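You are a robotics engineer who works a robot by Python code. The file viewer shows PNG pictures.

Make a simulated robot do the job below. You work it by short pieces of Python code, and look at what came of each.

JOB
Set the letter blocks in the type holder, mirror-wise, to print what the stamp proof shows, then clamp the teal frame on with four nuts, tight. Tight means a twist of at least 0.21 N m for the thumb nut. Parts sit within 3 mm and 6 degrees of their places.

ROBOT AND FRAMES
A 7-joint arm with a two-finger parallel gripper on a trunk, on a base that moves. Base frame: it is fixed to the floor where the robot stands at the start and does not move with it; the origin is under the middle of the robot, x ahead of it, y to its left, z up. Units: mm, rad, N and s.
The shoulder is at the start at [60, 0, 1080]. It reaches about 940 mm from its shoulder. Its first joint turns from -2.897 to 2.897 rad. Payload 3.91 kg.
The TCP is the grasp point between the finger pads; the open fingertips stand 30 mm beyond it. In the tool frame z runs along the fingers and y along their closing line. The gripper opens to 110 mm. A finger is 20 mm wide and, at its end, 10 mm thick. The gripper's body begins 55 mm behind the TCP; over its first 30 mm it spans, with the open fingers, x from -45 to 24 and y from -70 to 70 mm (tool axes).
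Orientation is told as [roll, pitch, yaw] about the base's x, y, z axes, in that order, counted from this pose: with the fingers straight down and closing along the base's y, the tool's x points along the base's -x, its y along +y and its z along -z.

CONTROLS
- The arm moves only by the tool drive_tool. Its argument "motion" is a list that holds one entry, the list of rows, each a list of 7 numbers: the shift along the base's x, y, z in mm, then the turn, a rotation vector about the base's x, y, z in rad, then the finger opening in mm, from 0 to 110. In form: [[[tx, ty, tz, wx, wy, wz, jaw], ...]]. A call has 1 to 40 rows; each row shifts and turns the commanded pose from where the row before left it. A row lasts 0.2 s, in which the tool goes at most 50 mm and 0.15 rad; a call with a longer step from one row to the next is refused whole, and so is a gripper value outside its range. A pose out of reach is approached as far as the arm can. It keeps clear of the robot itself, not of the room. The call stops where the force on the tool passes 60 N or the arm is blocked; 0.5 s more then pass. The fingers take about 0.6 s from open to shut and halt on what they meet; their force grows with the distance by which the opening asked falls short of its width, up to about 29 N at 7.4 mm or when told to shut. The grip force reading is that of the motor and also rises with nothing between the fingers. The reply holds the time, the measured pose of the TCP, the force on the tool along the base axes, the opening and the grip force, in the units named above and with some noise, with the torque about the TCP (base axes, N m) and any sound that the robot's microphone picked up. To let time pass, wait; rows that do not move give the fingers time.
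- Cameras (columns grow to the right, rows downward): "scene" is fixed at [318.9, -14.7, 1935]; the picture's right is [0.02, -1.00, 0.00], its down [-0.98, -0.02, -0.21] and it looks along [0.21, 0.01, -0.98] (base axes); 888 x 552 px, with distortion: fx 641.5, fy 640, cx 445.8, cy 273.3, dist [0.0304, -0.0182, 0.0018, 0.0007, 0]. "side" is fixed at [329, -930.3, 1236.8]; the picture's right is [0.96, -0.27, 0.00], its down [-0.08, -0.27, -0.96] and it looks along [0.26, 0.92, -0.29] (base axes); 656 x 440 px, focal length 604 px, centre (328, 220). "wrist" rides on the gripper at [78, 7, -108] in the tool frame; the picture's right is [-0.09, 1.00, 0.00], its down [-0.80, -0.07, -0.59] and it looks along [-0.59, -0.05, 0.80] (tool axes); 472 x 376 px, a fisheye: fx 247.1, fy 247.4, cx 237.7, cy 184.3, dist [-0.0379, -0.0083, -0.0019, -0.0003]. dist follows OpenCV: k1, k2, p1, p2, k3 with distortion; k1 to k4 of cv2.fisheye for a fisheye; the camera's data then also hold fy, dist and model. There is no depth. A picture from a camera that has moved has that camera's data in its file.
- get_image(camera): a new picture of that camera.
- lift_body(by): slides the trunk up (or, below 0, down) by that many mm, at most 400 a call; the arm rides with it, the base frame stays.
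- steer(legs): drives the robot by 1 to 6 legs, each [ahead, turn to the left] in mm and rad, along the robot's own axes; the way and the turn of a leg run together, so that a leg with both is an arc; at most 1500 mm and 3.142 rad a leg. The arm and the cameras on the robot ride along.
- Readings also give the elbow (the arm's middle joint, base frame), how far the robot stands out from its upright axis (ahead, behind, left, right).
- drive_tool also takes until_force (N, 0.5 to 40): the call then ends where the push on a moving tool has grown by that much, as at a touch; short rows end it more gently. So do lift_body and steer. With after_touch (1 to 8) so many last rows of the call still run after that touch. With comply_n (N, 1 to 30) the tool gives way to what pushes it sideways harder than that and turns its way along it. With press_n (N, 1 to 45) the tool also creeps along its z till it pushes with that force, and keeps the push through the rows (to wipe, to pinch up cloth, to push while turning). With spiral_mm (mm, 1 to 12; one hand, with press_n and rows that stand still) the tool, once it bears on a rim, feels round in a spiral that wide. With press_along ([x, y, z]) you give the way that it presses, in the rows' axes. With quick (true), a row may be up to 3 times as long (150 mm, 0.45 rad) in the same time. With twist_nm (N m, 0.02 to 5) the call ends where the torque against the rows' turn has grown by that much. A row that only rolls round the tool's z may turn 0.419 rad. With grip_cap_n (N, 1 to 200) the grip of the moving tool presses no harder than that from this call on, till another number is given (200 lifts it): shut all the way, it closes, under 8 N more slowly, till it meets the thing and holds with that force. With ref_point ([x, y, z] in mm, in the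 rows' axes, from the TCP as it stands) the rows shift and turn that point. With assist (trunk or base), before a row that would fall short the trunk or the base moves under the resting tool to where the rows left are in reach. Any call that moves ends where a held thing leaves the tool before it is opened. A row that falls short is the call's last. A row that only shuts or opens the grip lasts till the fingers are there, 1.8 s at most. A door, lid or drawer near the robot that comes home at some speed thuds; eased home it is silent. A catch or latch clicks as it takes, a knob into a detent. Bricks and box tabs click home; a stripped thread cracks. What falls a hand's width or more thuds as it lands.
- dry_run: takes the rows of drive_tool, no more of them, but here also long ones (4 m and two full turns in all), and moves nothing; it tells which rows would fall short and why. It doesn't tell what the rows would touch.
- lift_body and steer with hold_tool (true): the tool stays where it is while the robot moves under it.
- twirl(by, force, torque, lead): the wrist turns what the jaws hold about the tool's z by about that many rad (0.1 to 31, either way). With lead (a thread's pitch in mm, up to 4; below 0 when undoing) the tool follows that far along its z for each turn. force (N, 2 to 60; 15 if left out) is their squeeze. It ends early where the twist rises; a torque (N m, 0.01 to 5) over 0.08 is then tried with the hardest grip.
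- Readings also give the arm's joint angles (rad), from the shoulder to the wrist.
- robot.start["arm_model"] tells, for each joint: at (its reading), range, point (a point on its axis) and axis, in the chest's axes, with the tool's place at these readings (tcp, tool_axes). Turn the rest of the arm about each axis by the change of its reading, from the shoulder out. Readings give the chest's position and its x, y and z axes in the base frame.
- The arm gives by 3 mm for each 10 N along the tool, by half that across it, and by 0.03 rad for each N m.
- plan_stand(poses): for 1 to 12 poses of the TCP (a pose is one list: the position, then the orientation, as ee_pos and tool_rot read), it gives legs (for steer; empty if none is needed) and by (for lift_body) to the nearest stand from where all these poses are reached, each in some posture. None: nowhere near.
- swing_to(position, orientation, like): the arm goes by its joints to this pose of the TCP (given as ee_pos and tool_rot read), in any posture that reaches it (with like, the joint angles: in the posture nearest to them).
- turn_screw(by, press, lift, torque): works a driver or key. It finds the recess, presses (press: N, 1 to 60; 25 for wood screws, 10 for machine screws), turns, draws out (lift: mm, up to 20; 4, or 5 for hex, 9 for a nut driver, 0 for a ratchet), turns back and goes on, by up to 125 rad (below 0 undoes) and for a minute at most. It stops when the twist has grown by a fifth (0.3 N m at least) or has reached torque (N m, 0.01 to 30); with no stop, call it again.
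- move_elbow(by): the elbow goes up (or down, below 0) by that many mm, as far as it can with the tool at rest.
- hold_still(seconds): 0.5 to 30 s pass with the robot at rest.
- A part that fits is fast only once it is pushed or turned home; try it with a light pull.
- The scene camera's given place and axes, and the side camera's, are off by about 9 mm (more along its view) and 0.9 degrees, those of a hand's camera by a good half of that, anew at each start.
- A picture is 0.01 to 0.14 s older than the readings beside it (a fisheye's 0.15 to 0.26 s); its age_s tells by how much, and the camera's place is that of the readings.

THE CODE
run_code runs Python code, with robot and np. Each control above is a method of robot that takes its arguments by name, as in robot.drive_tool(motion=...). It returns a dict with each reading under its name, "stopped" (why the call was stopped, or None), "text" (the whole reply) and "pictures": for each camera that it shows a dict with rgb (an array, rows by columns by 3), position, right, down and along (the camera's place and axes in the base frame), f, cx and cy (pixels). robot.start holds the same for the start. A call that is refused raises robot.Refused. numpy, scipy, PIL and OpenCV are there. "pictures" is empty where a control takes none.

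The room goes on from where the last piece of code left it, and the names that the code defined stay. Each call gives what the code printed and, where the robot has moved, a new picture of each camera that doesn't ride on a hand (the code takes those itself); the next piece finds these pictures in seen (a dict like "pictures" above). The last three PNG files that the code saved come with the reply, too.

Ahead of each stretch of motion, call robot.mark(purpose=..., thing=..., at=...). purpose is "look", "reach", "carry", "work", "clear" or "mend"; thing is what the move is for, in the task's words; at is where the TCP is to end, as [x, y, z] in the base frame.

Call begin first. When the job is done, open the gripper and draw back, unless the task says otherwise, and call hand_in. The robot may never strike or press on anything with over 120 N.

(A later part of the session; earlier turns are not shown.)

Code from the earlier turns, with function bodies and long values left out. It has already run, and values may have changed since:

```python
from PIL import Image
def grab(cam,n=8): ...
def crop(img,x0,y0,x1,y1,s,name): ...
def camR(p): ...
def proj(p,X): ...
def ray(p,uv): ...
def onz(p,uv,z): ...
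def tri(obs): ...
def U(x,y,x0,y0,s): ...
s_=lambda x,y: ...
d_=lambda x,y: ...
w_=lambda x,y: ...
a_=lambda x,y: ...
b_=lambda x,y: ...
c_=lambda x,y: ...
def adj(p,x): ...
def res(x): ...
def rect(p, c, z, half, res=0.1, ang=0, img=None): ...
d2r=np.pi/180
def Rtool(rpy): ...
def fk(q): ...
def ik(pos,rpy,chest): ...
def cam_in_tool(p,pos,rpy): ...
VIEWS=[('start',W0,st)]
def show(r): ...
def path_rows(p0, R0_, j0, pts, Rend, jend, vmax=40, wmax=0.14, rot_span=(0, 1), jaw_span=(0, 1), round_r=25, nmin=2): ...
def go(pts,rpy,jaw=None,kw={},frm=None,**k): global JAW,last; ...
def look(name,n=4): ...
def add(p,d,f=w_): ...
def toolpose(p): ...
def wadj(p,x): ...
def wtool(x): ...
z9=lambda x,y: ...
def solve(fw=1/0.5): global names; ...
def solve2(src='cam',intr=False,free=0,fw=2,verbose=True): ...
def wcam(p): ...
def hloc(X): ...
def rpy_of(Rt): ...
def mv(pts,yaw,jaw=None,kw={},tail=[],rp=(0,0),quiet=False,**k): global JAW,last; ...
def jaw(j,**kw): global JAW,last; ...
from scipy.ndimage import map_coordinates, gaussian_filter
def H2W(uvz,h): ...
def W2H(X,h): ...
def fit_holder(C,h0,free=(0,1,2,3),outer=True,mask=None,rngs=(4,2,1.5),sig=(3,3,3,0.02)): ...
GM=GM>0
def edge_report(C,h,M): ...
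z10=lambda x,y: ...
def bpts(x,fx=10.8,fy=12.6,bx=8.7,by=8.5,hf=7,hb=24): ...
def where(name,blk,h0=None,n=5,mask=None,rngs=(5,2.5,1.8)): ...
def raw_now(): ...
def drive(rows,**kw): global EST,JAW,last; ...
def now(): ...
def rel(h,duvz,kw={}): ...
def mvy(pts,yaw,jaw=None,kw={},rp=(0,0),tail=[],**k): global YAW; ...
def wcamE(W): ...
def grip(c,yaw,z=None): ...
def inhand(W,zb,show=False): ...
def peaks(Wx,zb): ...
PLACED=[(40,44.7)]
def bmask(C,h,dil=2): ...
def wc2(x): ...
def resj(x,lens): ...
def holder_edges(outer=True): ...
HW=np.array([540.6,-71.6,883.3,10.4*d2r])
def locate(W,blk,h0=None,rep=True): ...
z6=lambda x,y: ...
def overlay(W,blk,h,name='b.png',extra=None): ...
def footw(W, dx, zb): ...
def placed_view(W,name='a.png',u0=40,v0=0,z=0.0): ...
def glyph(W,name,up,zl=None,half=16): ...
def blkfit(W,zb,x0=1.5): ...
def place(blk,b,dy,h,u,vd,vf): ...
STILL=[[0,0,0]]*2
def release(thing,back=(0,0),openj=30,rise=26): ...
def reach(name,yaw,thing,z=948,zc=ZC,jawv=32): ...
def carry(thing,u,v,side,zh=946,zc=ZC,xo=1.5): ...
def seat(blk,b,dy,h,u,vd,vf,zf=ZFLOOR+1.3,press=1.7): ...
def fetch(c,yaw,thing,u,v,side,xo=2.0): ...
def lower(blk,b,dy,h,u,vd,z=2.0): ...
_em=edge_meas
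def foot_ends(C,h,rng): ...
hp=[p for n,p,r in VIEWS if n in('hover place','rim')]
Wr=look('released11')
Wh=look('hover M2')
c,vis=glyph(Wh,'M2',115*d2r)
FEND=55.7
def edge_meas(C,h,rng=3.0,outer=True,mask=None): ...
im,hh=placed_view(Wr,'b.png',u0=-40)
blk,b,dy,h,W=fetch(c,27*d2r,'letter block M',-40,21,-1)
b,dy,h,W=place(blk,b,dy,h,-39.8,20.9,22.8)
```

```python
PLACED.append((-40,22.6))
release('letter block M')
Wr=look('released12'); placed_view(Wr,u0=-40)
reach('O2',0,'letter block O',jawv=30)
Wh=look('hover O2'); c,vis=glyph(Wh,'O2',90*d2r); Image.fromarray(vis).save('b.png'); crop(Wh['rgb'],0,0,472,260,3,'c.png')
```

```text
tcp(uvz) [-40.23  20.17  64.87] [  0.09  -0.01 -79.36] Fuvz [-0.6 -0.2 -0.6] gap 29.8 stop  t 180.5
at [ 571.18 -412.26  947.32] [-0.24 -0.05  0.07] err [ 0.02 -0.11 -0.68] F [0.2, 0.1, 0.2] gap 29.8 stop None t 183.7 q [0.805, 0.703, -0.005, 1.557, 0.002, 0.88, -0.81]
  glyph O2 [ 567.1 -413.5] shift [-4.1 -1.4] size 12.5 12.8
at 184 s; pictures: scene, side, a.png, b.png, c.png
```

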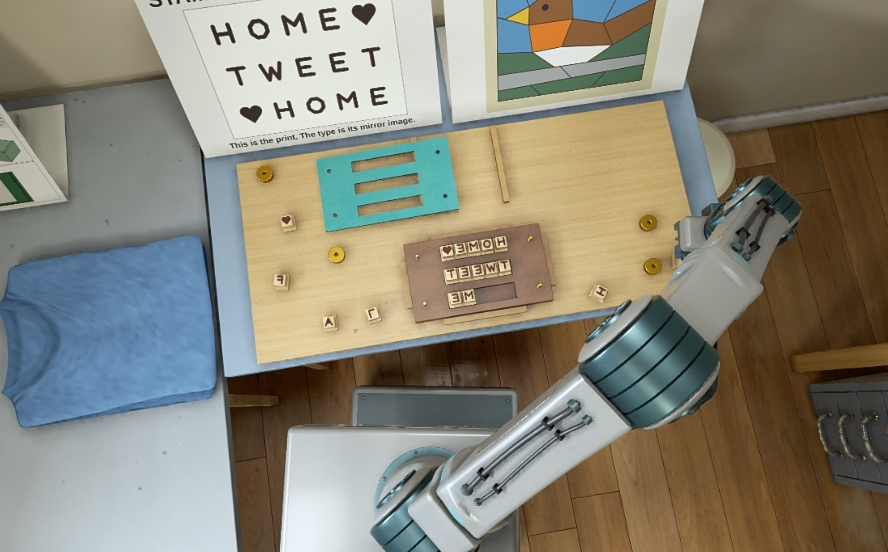

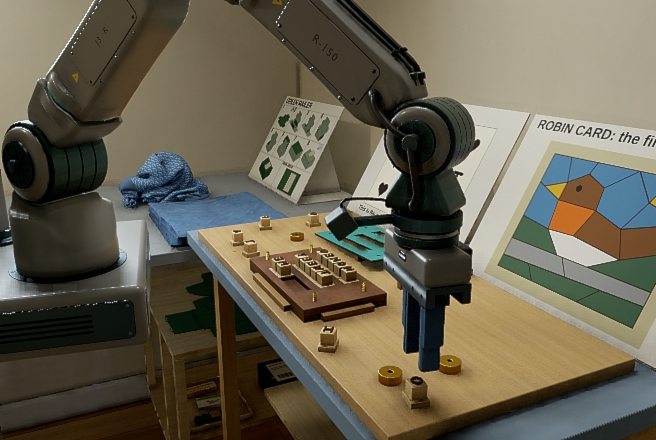

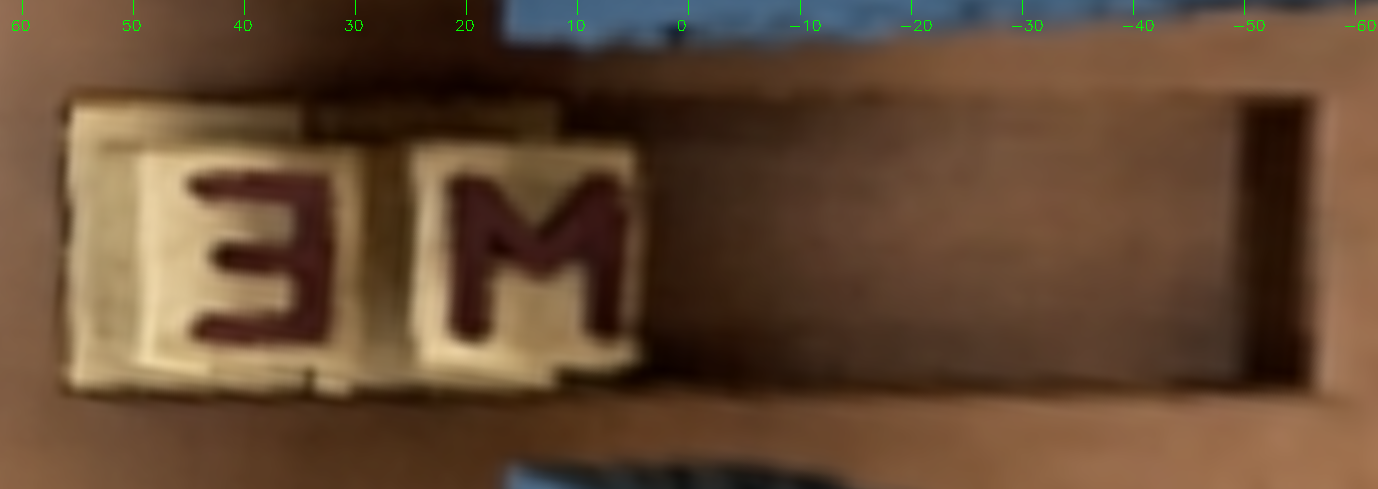

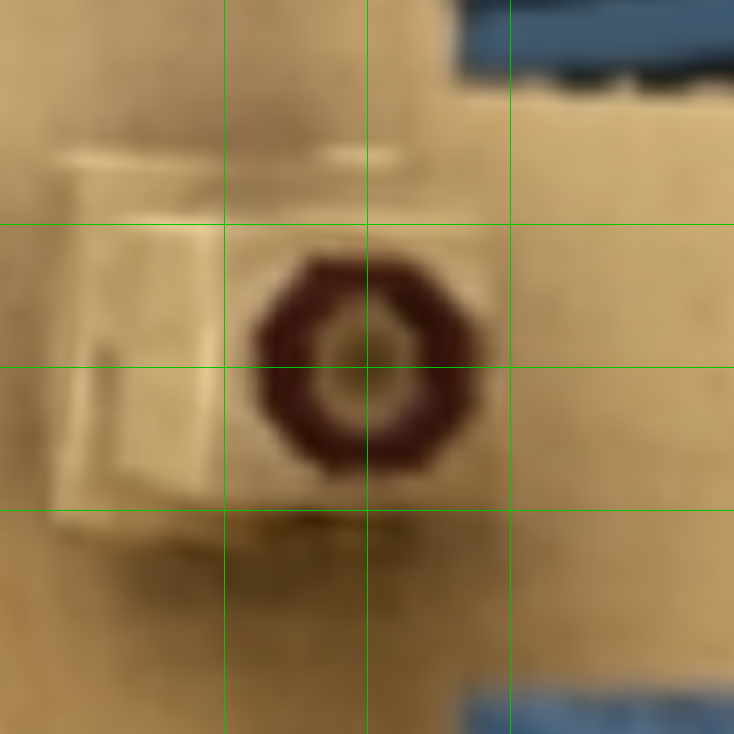

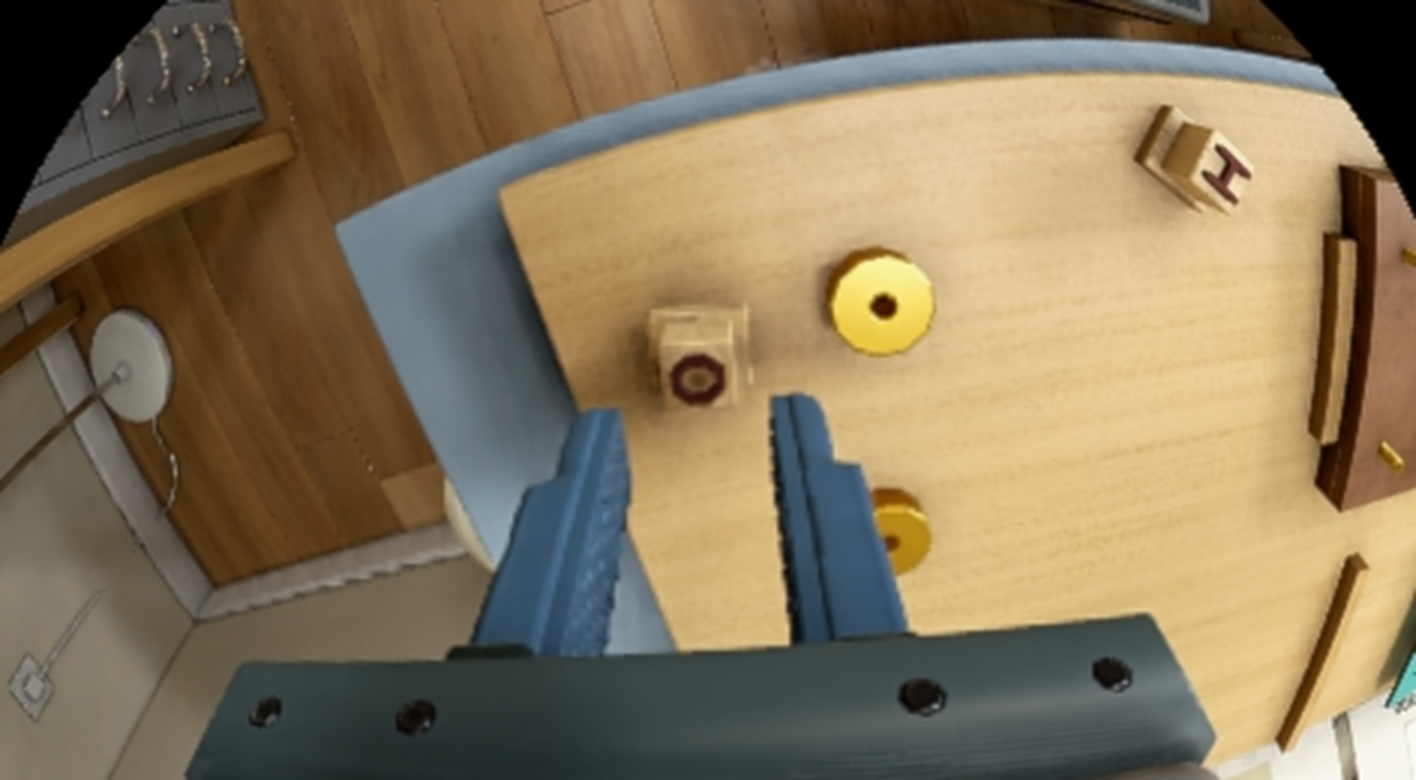

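```python
def locate(W,blk,h0=None,rep=True):
    C=wcam(W); h0=np.array([539.7,-73.0,883.5,10.5*d2r]) if h0 is None else h0
    h,k,e,M=fit_holder(C,h0,rngs=(5,3,2.5,1.8),sig=(6,6,4,0.03),mask=bmask(C,h0))
    t,Rt=toolpose(W); b=W2H(t+Rt@blk,h)[0]; dy=(rpy_of(Rt)[2]-h[3]+np.pi/4)%(np.pi/2)-np.pi/4
    print('  holder',h[:3].round(2),round(h[3]/d2r,2),k,round(e,2),'block uvz',b.round(2),'yaw',round(dy/d2r,2))
    edge_report(C,h,M)
    return b,dy,h,M
blk,b,dy,h,W=fetch(c,-1.5*d2r,'letter block O',-40,-1,-1)
if abs(b[0]+40)<3.5 and abs(b[1]+1)<3.5 and -0.5<blk[0]<5:
    b,dy,h,W=place(blk,b,dy,h,-39.75,-0.7,1.1)
```

```text
at [ 570.71 -413.65  911.77] [-0.29  0.   -1.49] err [ 0.15 -0.06 -0.23] F [0.2, 0.4, 0.6] gap 16.8 stop None t 185.3 q [0.803, 0.759, -0.012, 1.567, 0.007, 0.812, -0.791]
  in hand x 2.25 foot width 25.23 y -0.48 z 46.8
at [501.42 -81.76 954.25] [  0.15   0.16 -79.64] err [-0.37  0.01  0.25] F [-0.4, -0.1, -0.4] gap 17.0 stop None t 188.6 q [0.01, 0.23, -0.26, 2.382, 0.122, 0.539, 1.019]
  in hand x 2.45 foot width 25.79 y -0.67 z 46.8
  holder [538.65 -72.56 882.46] 10.41 179 0.13 block uvz [-39.42  -0.1   25.37] yaw -0.04
{12: (95, -0.0), 13: (51, 0.0), 2: (33, -0.03)}
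  tcp(uvz) [-40.55  -3.48  47.75] [  0.15   0.17 -79.62] Fuvz [ 0.1 -0.  -0.2] gap 17.0 stop  t 189.9
  holder [539.33 -72.19 883.36] 10.51 167 0.13 block uvz [-39.55  -0.68   1.42] yaw -0.1
{12: (88, 0.03), 13: (46, -0.0), 2: (33, -0.03)}
  tcp(uvz) [-40.87  -1.49  38.68] [  0.13   0.19 -79.58] Fuvz [-0.4 -0.2  3.4] gap 17.0 stop  t 192.5
  holder [538.53 -72.84 884.88] 10.53 146 0.15 block uvz [-39.63   1.15  -7.45] yaw -0.06
{12: (69, -0.01), 13: (44, 0.0), 2: (33, -0.01)}
at 193 s; pictures: scene, side, a.png, c.png, b.png
```

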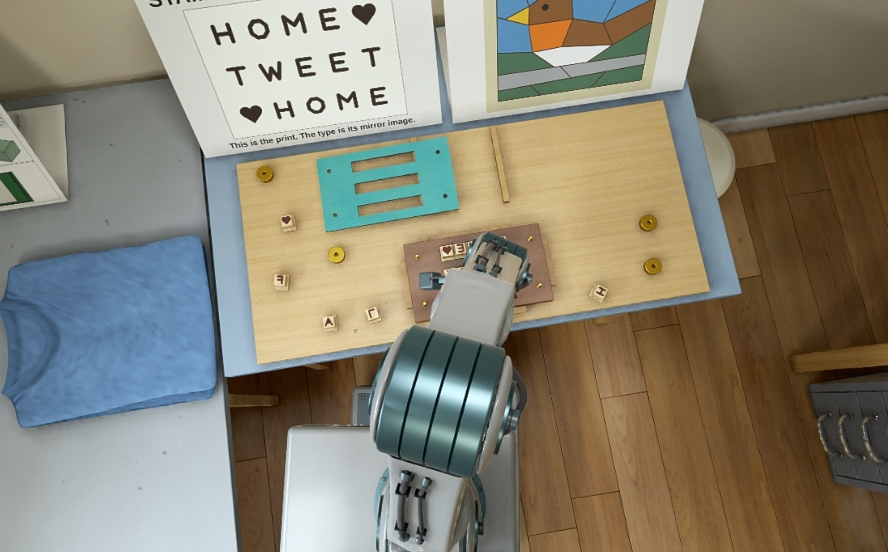

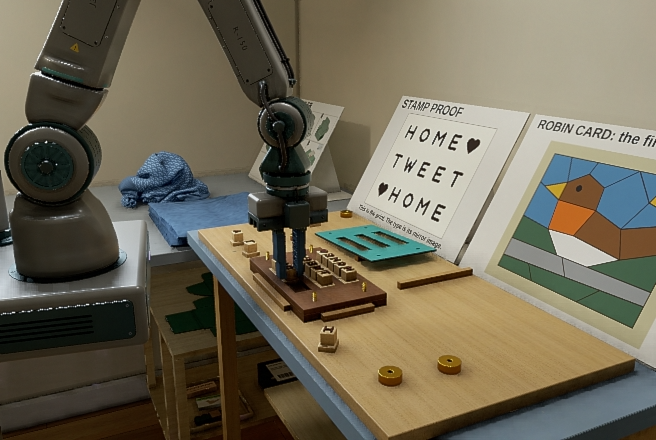

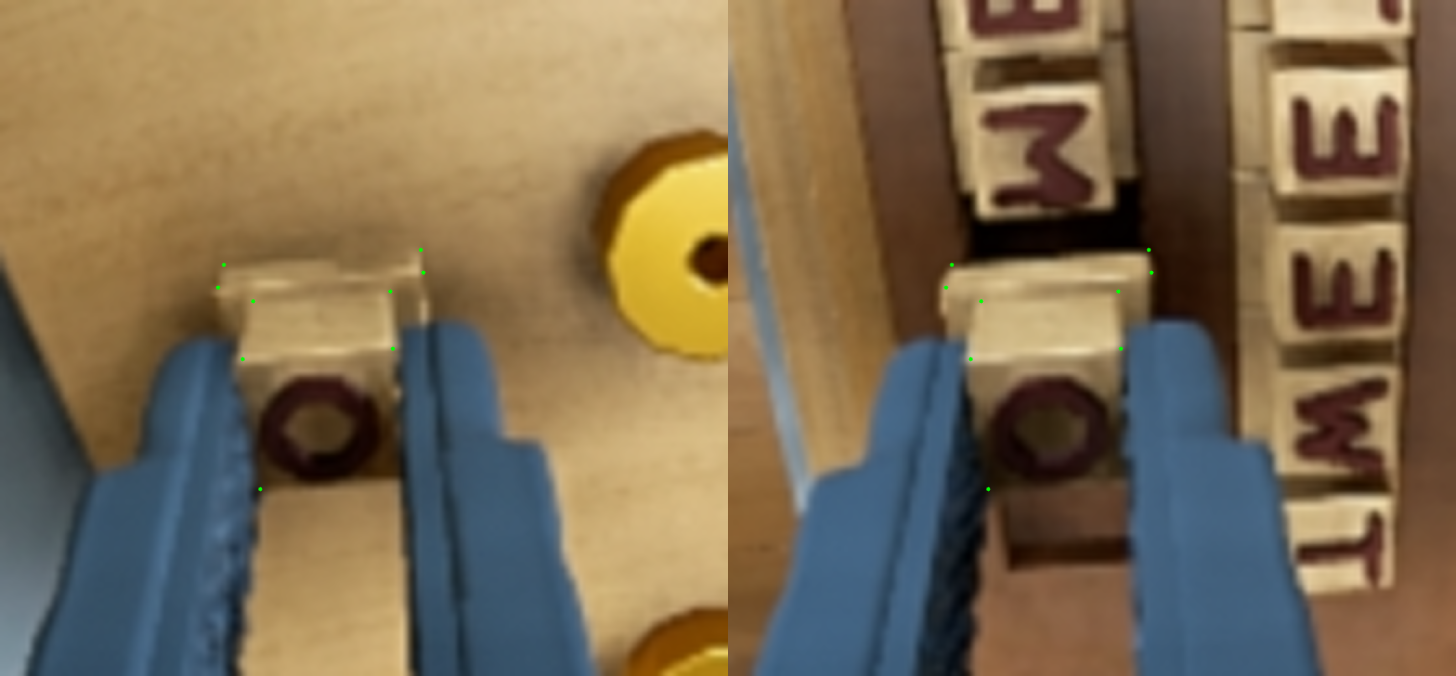

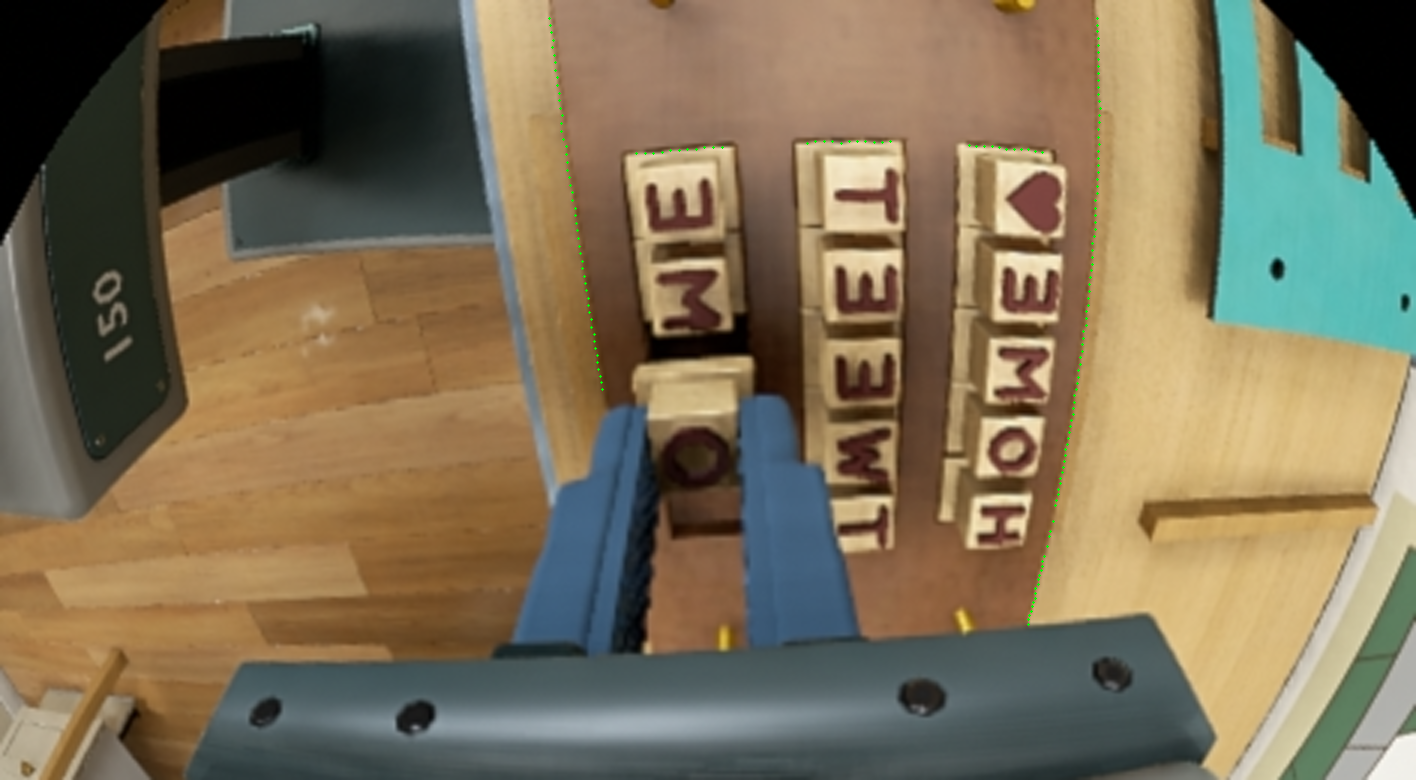

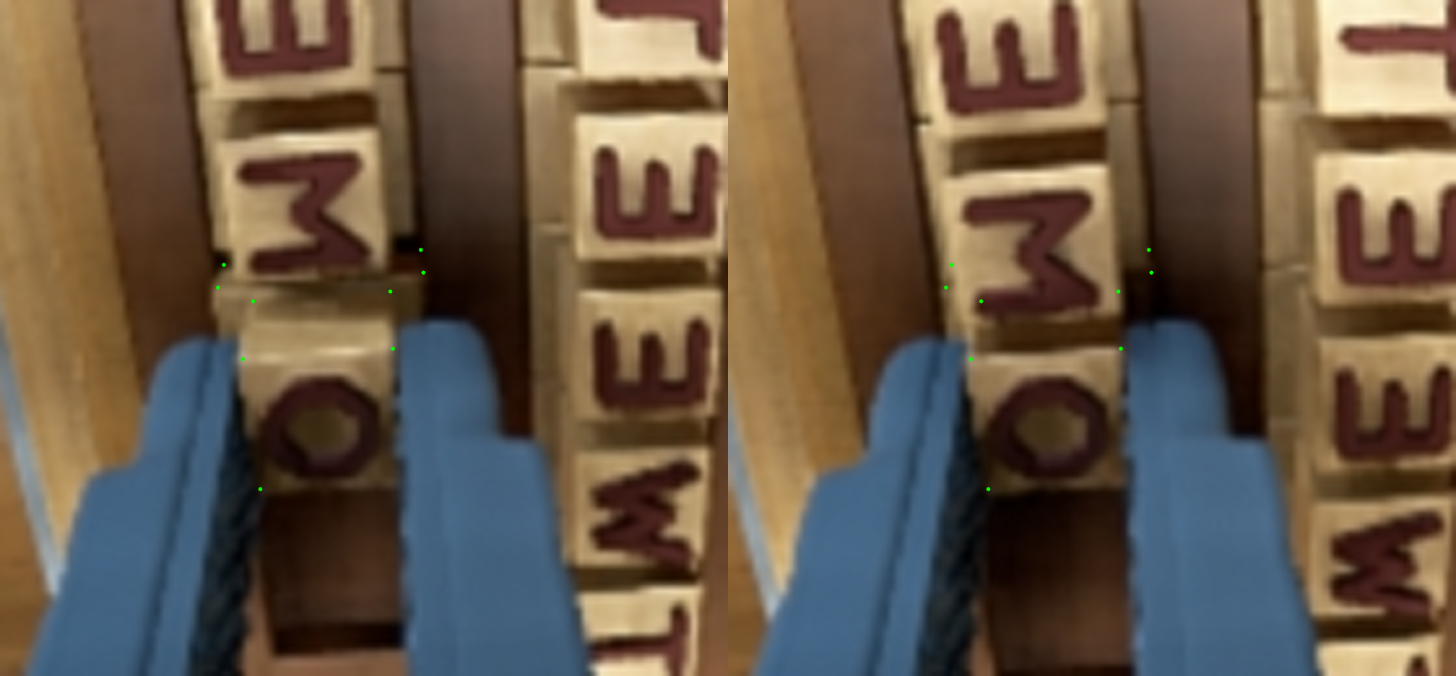

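```python
PLACED.append((-40,1.1))
release('letter block O')
Wr=look('released13'); placed_view(Wr,u0=-40)
reach('H2',-30*d2r,'letter block H',jawv=30)
Wh=look('hover H2'); c,vis=glyph(Wh,'H2',60*d2r); Image.fromarray(vis).save('b.png')
```

```text
tcp(uvz) [-40.94  -1.61  64.76] [  0.15   0.18 -79.64] Fuvz [-0.   0.3 -0.3] gap 30.0 stop  t 193.9
at [ 513.42 -272.77  948.29] [  0.01  -0.02 -30.02] err [ 0.67 -0.1   0.29] F [-0.8, -0.2, -0.2] gap 30.0 stop None t 196.2 q [0.543, 0.429, -0.168, 2.07, 0.113, 0.651, -0.262]
  glyph H2 [ 509.1 -273.1] shift [-3.7 -0.4] size 13.1 12.5
at 196 s; pictures: scene, side, a.png, b.png
```

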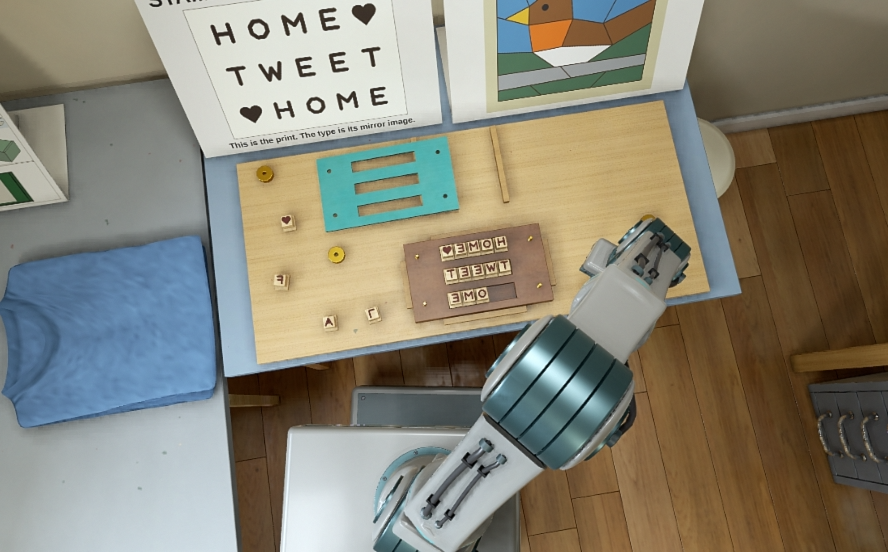

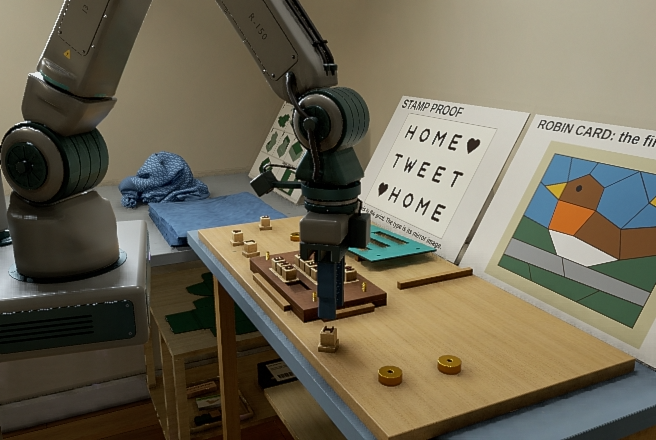

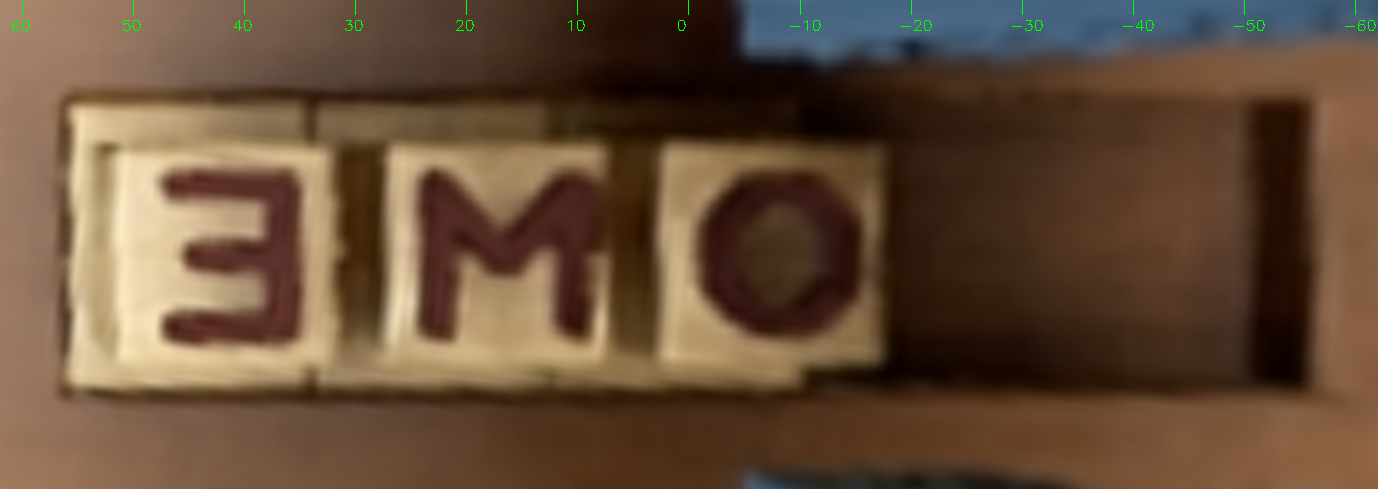

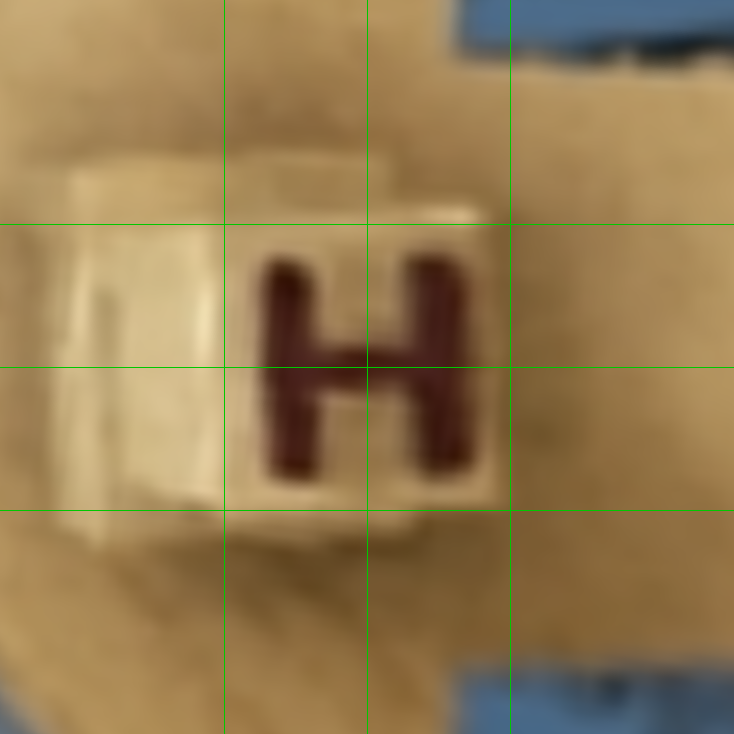

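```python
blk,b,dy,h,W=fetch(c,-28.5*d2r,'letter block H',-40,-23,-1)
if abs(b[0]+40)<3.5 and abs(b[1]+23)<3.5 and -0.5<blk[0]<5:
    b,dy,h,W=place(blk,b,dy,h,-39.72,-22.7,-20.9)
```

```text
at [ 512.4  -274.65  911.7 ] [ -0.06   0.02 -28.78] err [ 0.26  0.08 -0.3 ] F [0.1, 0.4, -0.1] gap 16.9 stop None t 197.9 q [0.565, 0.508, -0.145, 2.084, 0.131, 0.557, -0.3]
  in hand x 2.3 foot width 25.9 y -0.56 z 46.7
at [ 505.41 -103.17  954.3 ] [  0.2    0.18 -79.19] err [-0.36  0.24  0.3 ] F [-1.2, 0.9, -0.6] gap 16.9 stop None t 200.4 q [0.03, 0.258, -0.305, 2.349, 0.155, 0.55, 0.925]
  in hand x 2.45 foot width 26.3 y -0.83 z 46.7
  holder [538.27 -72.45 884.78] 10.45 206 0.16 block uvz [-38.54 -21.97  23.53] yaw 0.36
{12: (95, -0.03), 13: (51, -0.02), 15: (27, 0.18), 2: (33, 0.05)}
  tcp(uvz) [-41.6  -25.46  49.32] [  0.15   0.16 -79.7 ] Fuvz [0.2 0.3 0.3] gap 16.9 stop  t 201.7
  holder [539.39 -73.19 883.69] 10.49 167 0.14 block uvz [-41.41 -22.31   1.6 ] yaw -0.19
{12: (89, -0.0), 13: (45, 0.0), 2: (33, -0.02)}
not seated
at 202 s; pictures: scene, side, a.png, c.png, b.png
```

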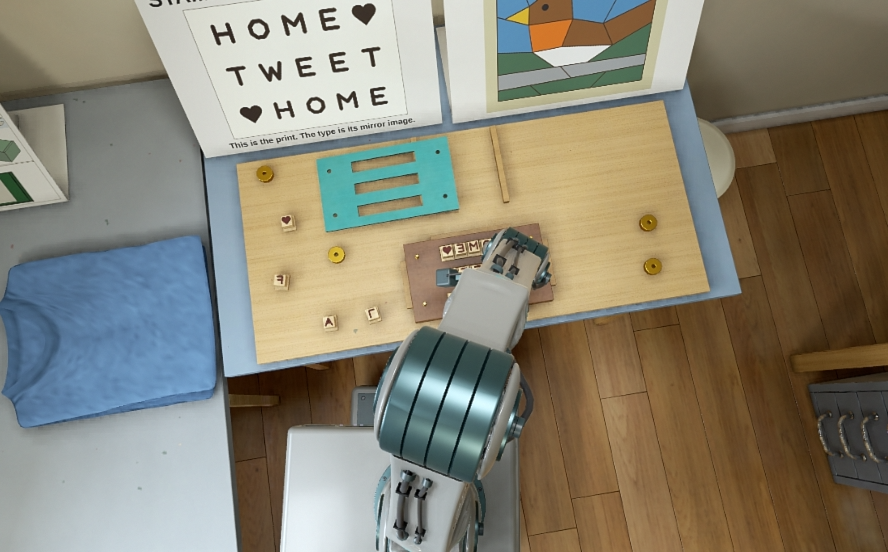

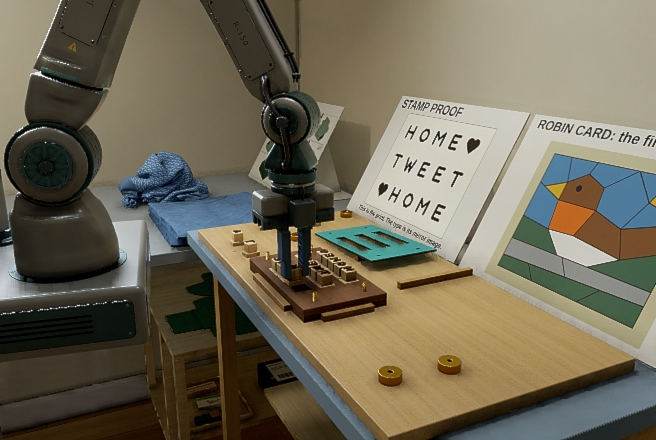

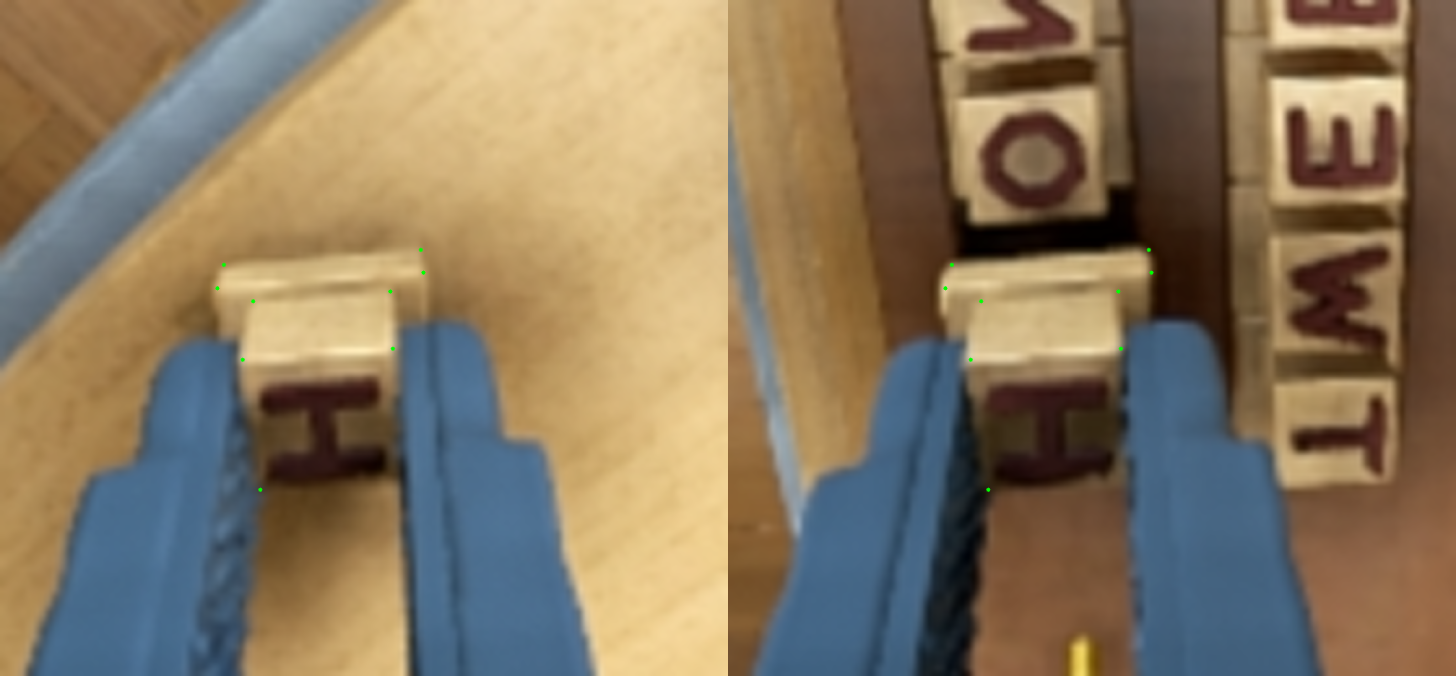

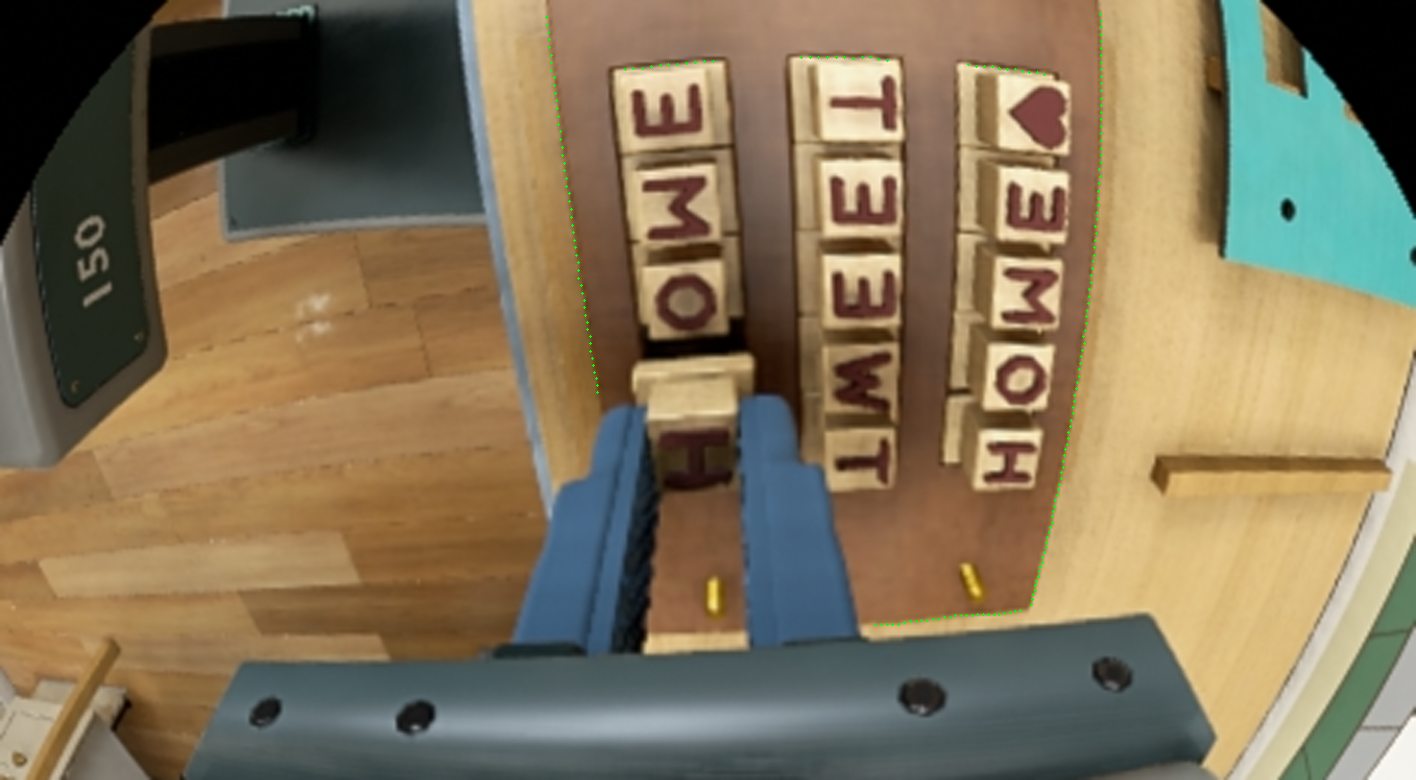

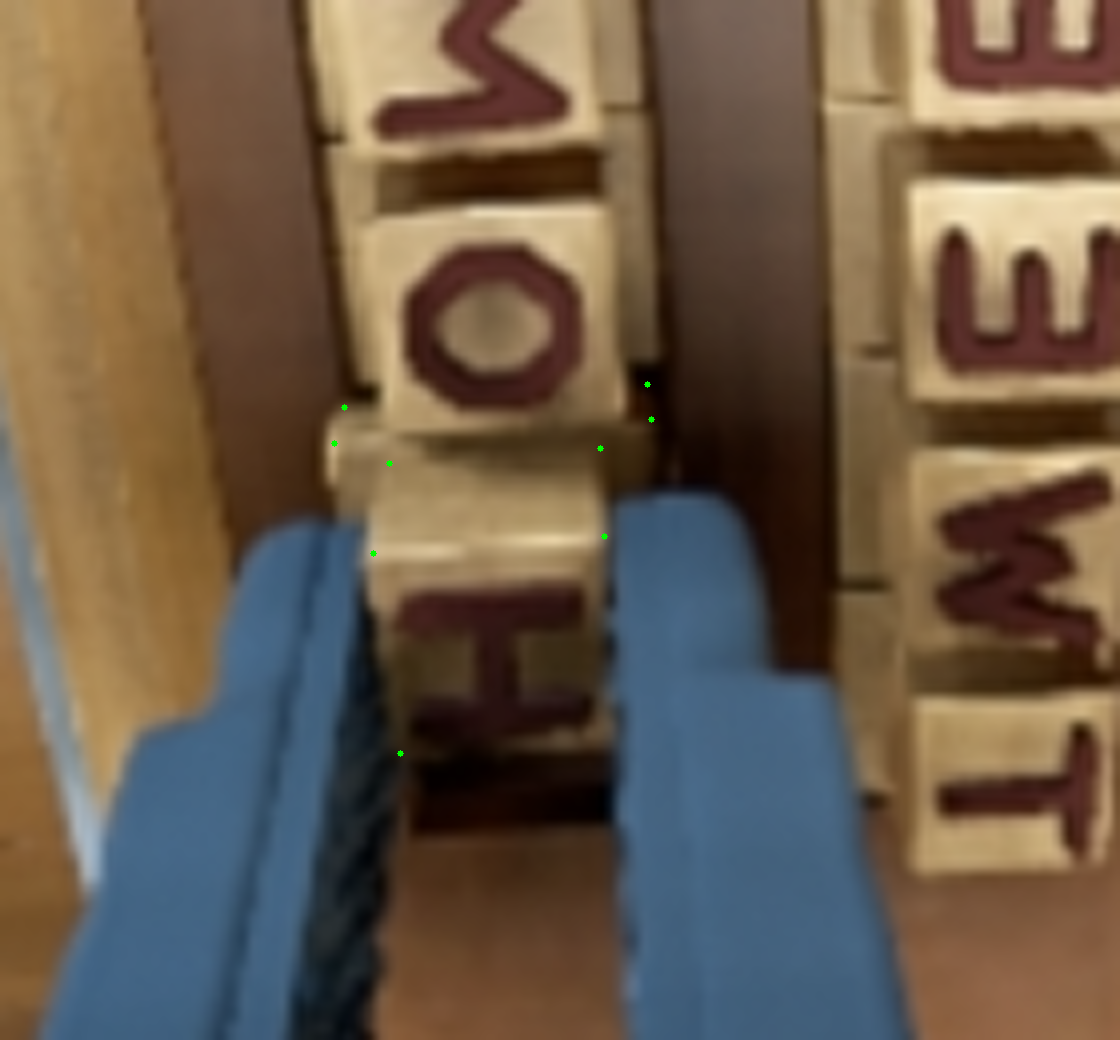

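```python
rel(h,[[1.0,-0.1,0],[0.65,0,-0.3]]+STILL)
W=look('rim',4); b,dy,h,M=locate(W,blk,h)
if abs(b[0]+39.72)<1:
    b,dy,h,W,r=seat(blk,b,dy,h,-39.72,-22.5,-20.9); overlay(W,blk,h)
```

```text
tcp(uvz) [-40.09 -25.49  48.84] [  0.17   0.18 -79.72] Fuvz [0.1 0.3 0. ] gap 16.9 stop  t 202.6
  holder [539.75 -71.39 883.6 ] 10.39 167 0.12 block uvz [-39.56 -22.6    1.43] yaw -0.14
{12: (88, 0.02), 13: (46, -0.01), 2: (33, 0.0)}
  tcp(uvz) [-40.48 -23.72  39.7 ] [  0.15   0.05 -79.69] Fuvz [-0.7 -2.3  1.2] gap 16.9 stop  t 205.2
  holder [537.89 -72.81 884.27] 10.53 99 0.13 block uvz [-39.6  -21.05  -6.64] yaw -0.21
{5: (2, -0.12), 12: (21, -0.04), 13: (44, 0.02), 2: (32, 0.0)}
at 205 s; pictures: scene, side, b.png
```

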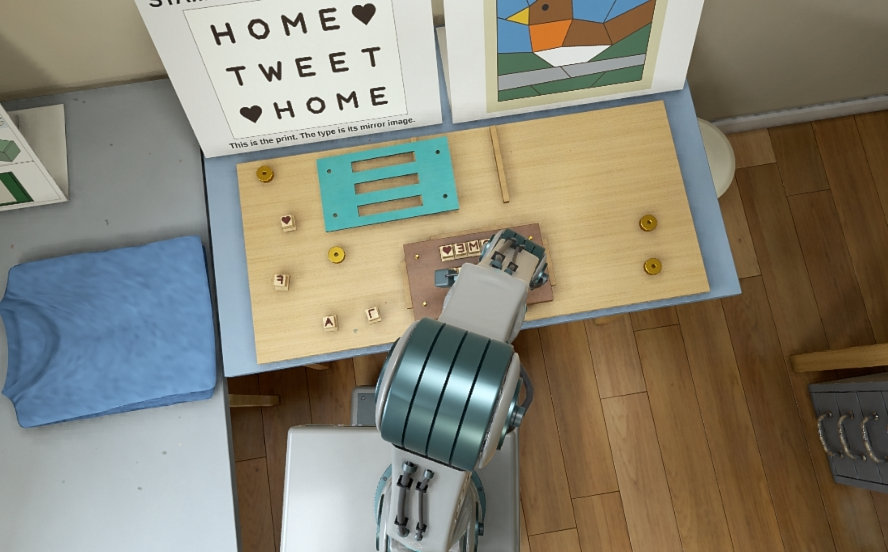

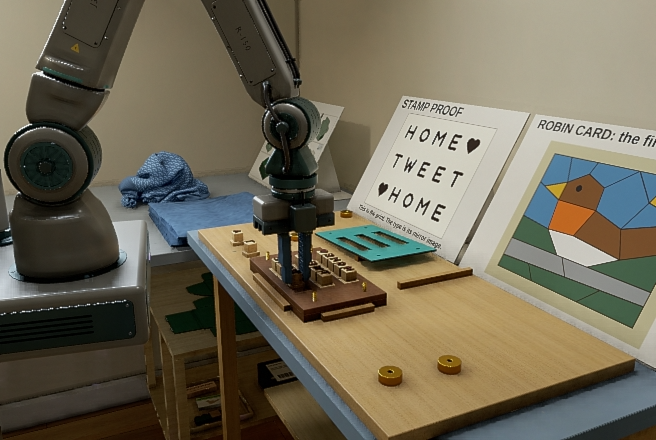

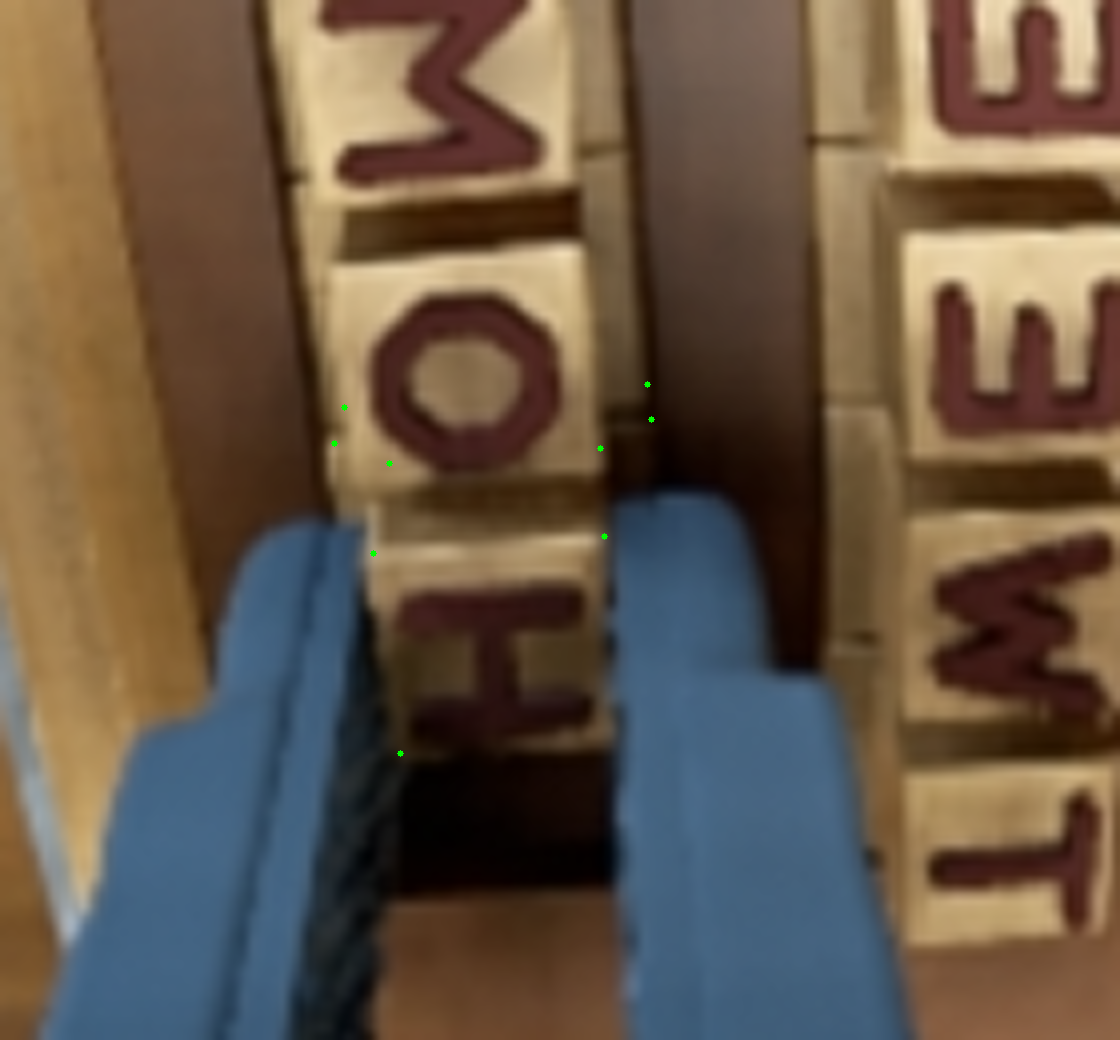

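```python
PLACED.append((-40,-21.1))
release('letter block H',back=(0,-0.35))
Wr=look('released14'); placed_view(Wr,u0=-40)
reach('Hrt1',-82*d2r,'heart letter block',jawv=30)
Wh=look('hover Hrt1'); c,vis=glyph(Wh,'Hrt1',8*d2r); Image.fromarray(vis).save('b.png'); crop(Wh['rgb'],0,0,472,260,3,'c.png')
```

```text
tcp(uvz) [-40.43 -23.89  65.89] [  0.21   0.02 -79.7 ] Fuvz [-0.9 -0.4 -0.2] gap 29.7 stop  t 206.9
at [620.82 248.5  947.36] [  0.11  -0.02 -82.3 ] err [ 0.63 -0.06 -0.64] F [0.3, -0.1, -0.4] gap 29.7 stop None t 210.0 q [-0.616, 0.576, -0.14, 1.805, 0.106, 0.764, 1.861]
  glyph Hrt1 [620.2 248.7] shift [0.1 0.1] size 12.9 14.8
at 210 s; pictures: scene, side, a.png, b.png, c.png
```

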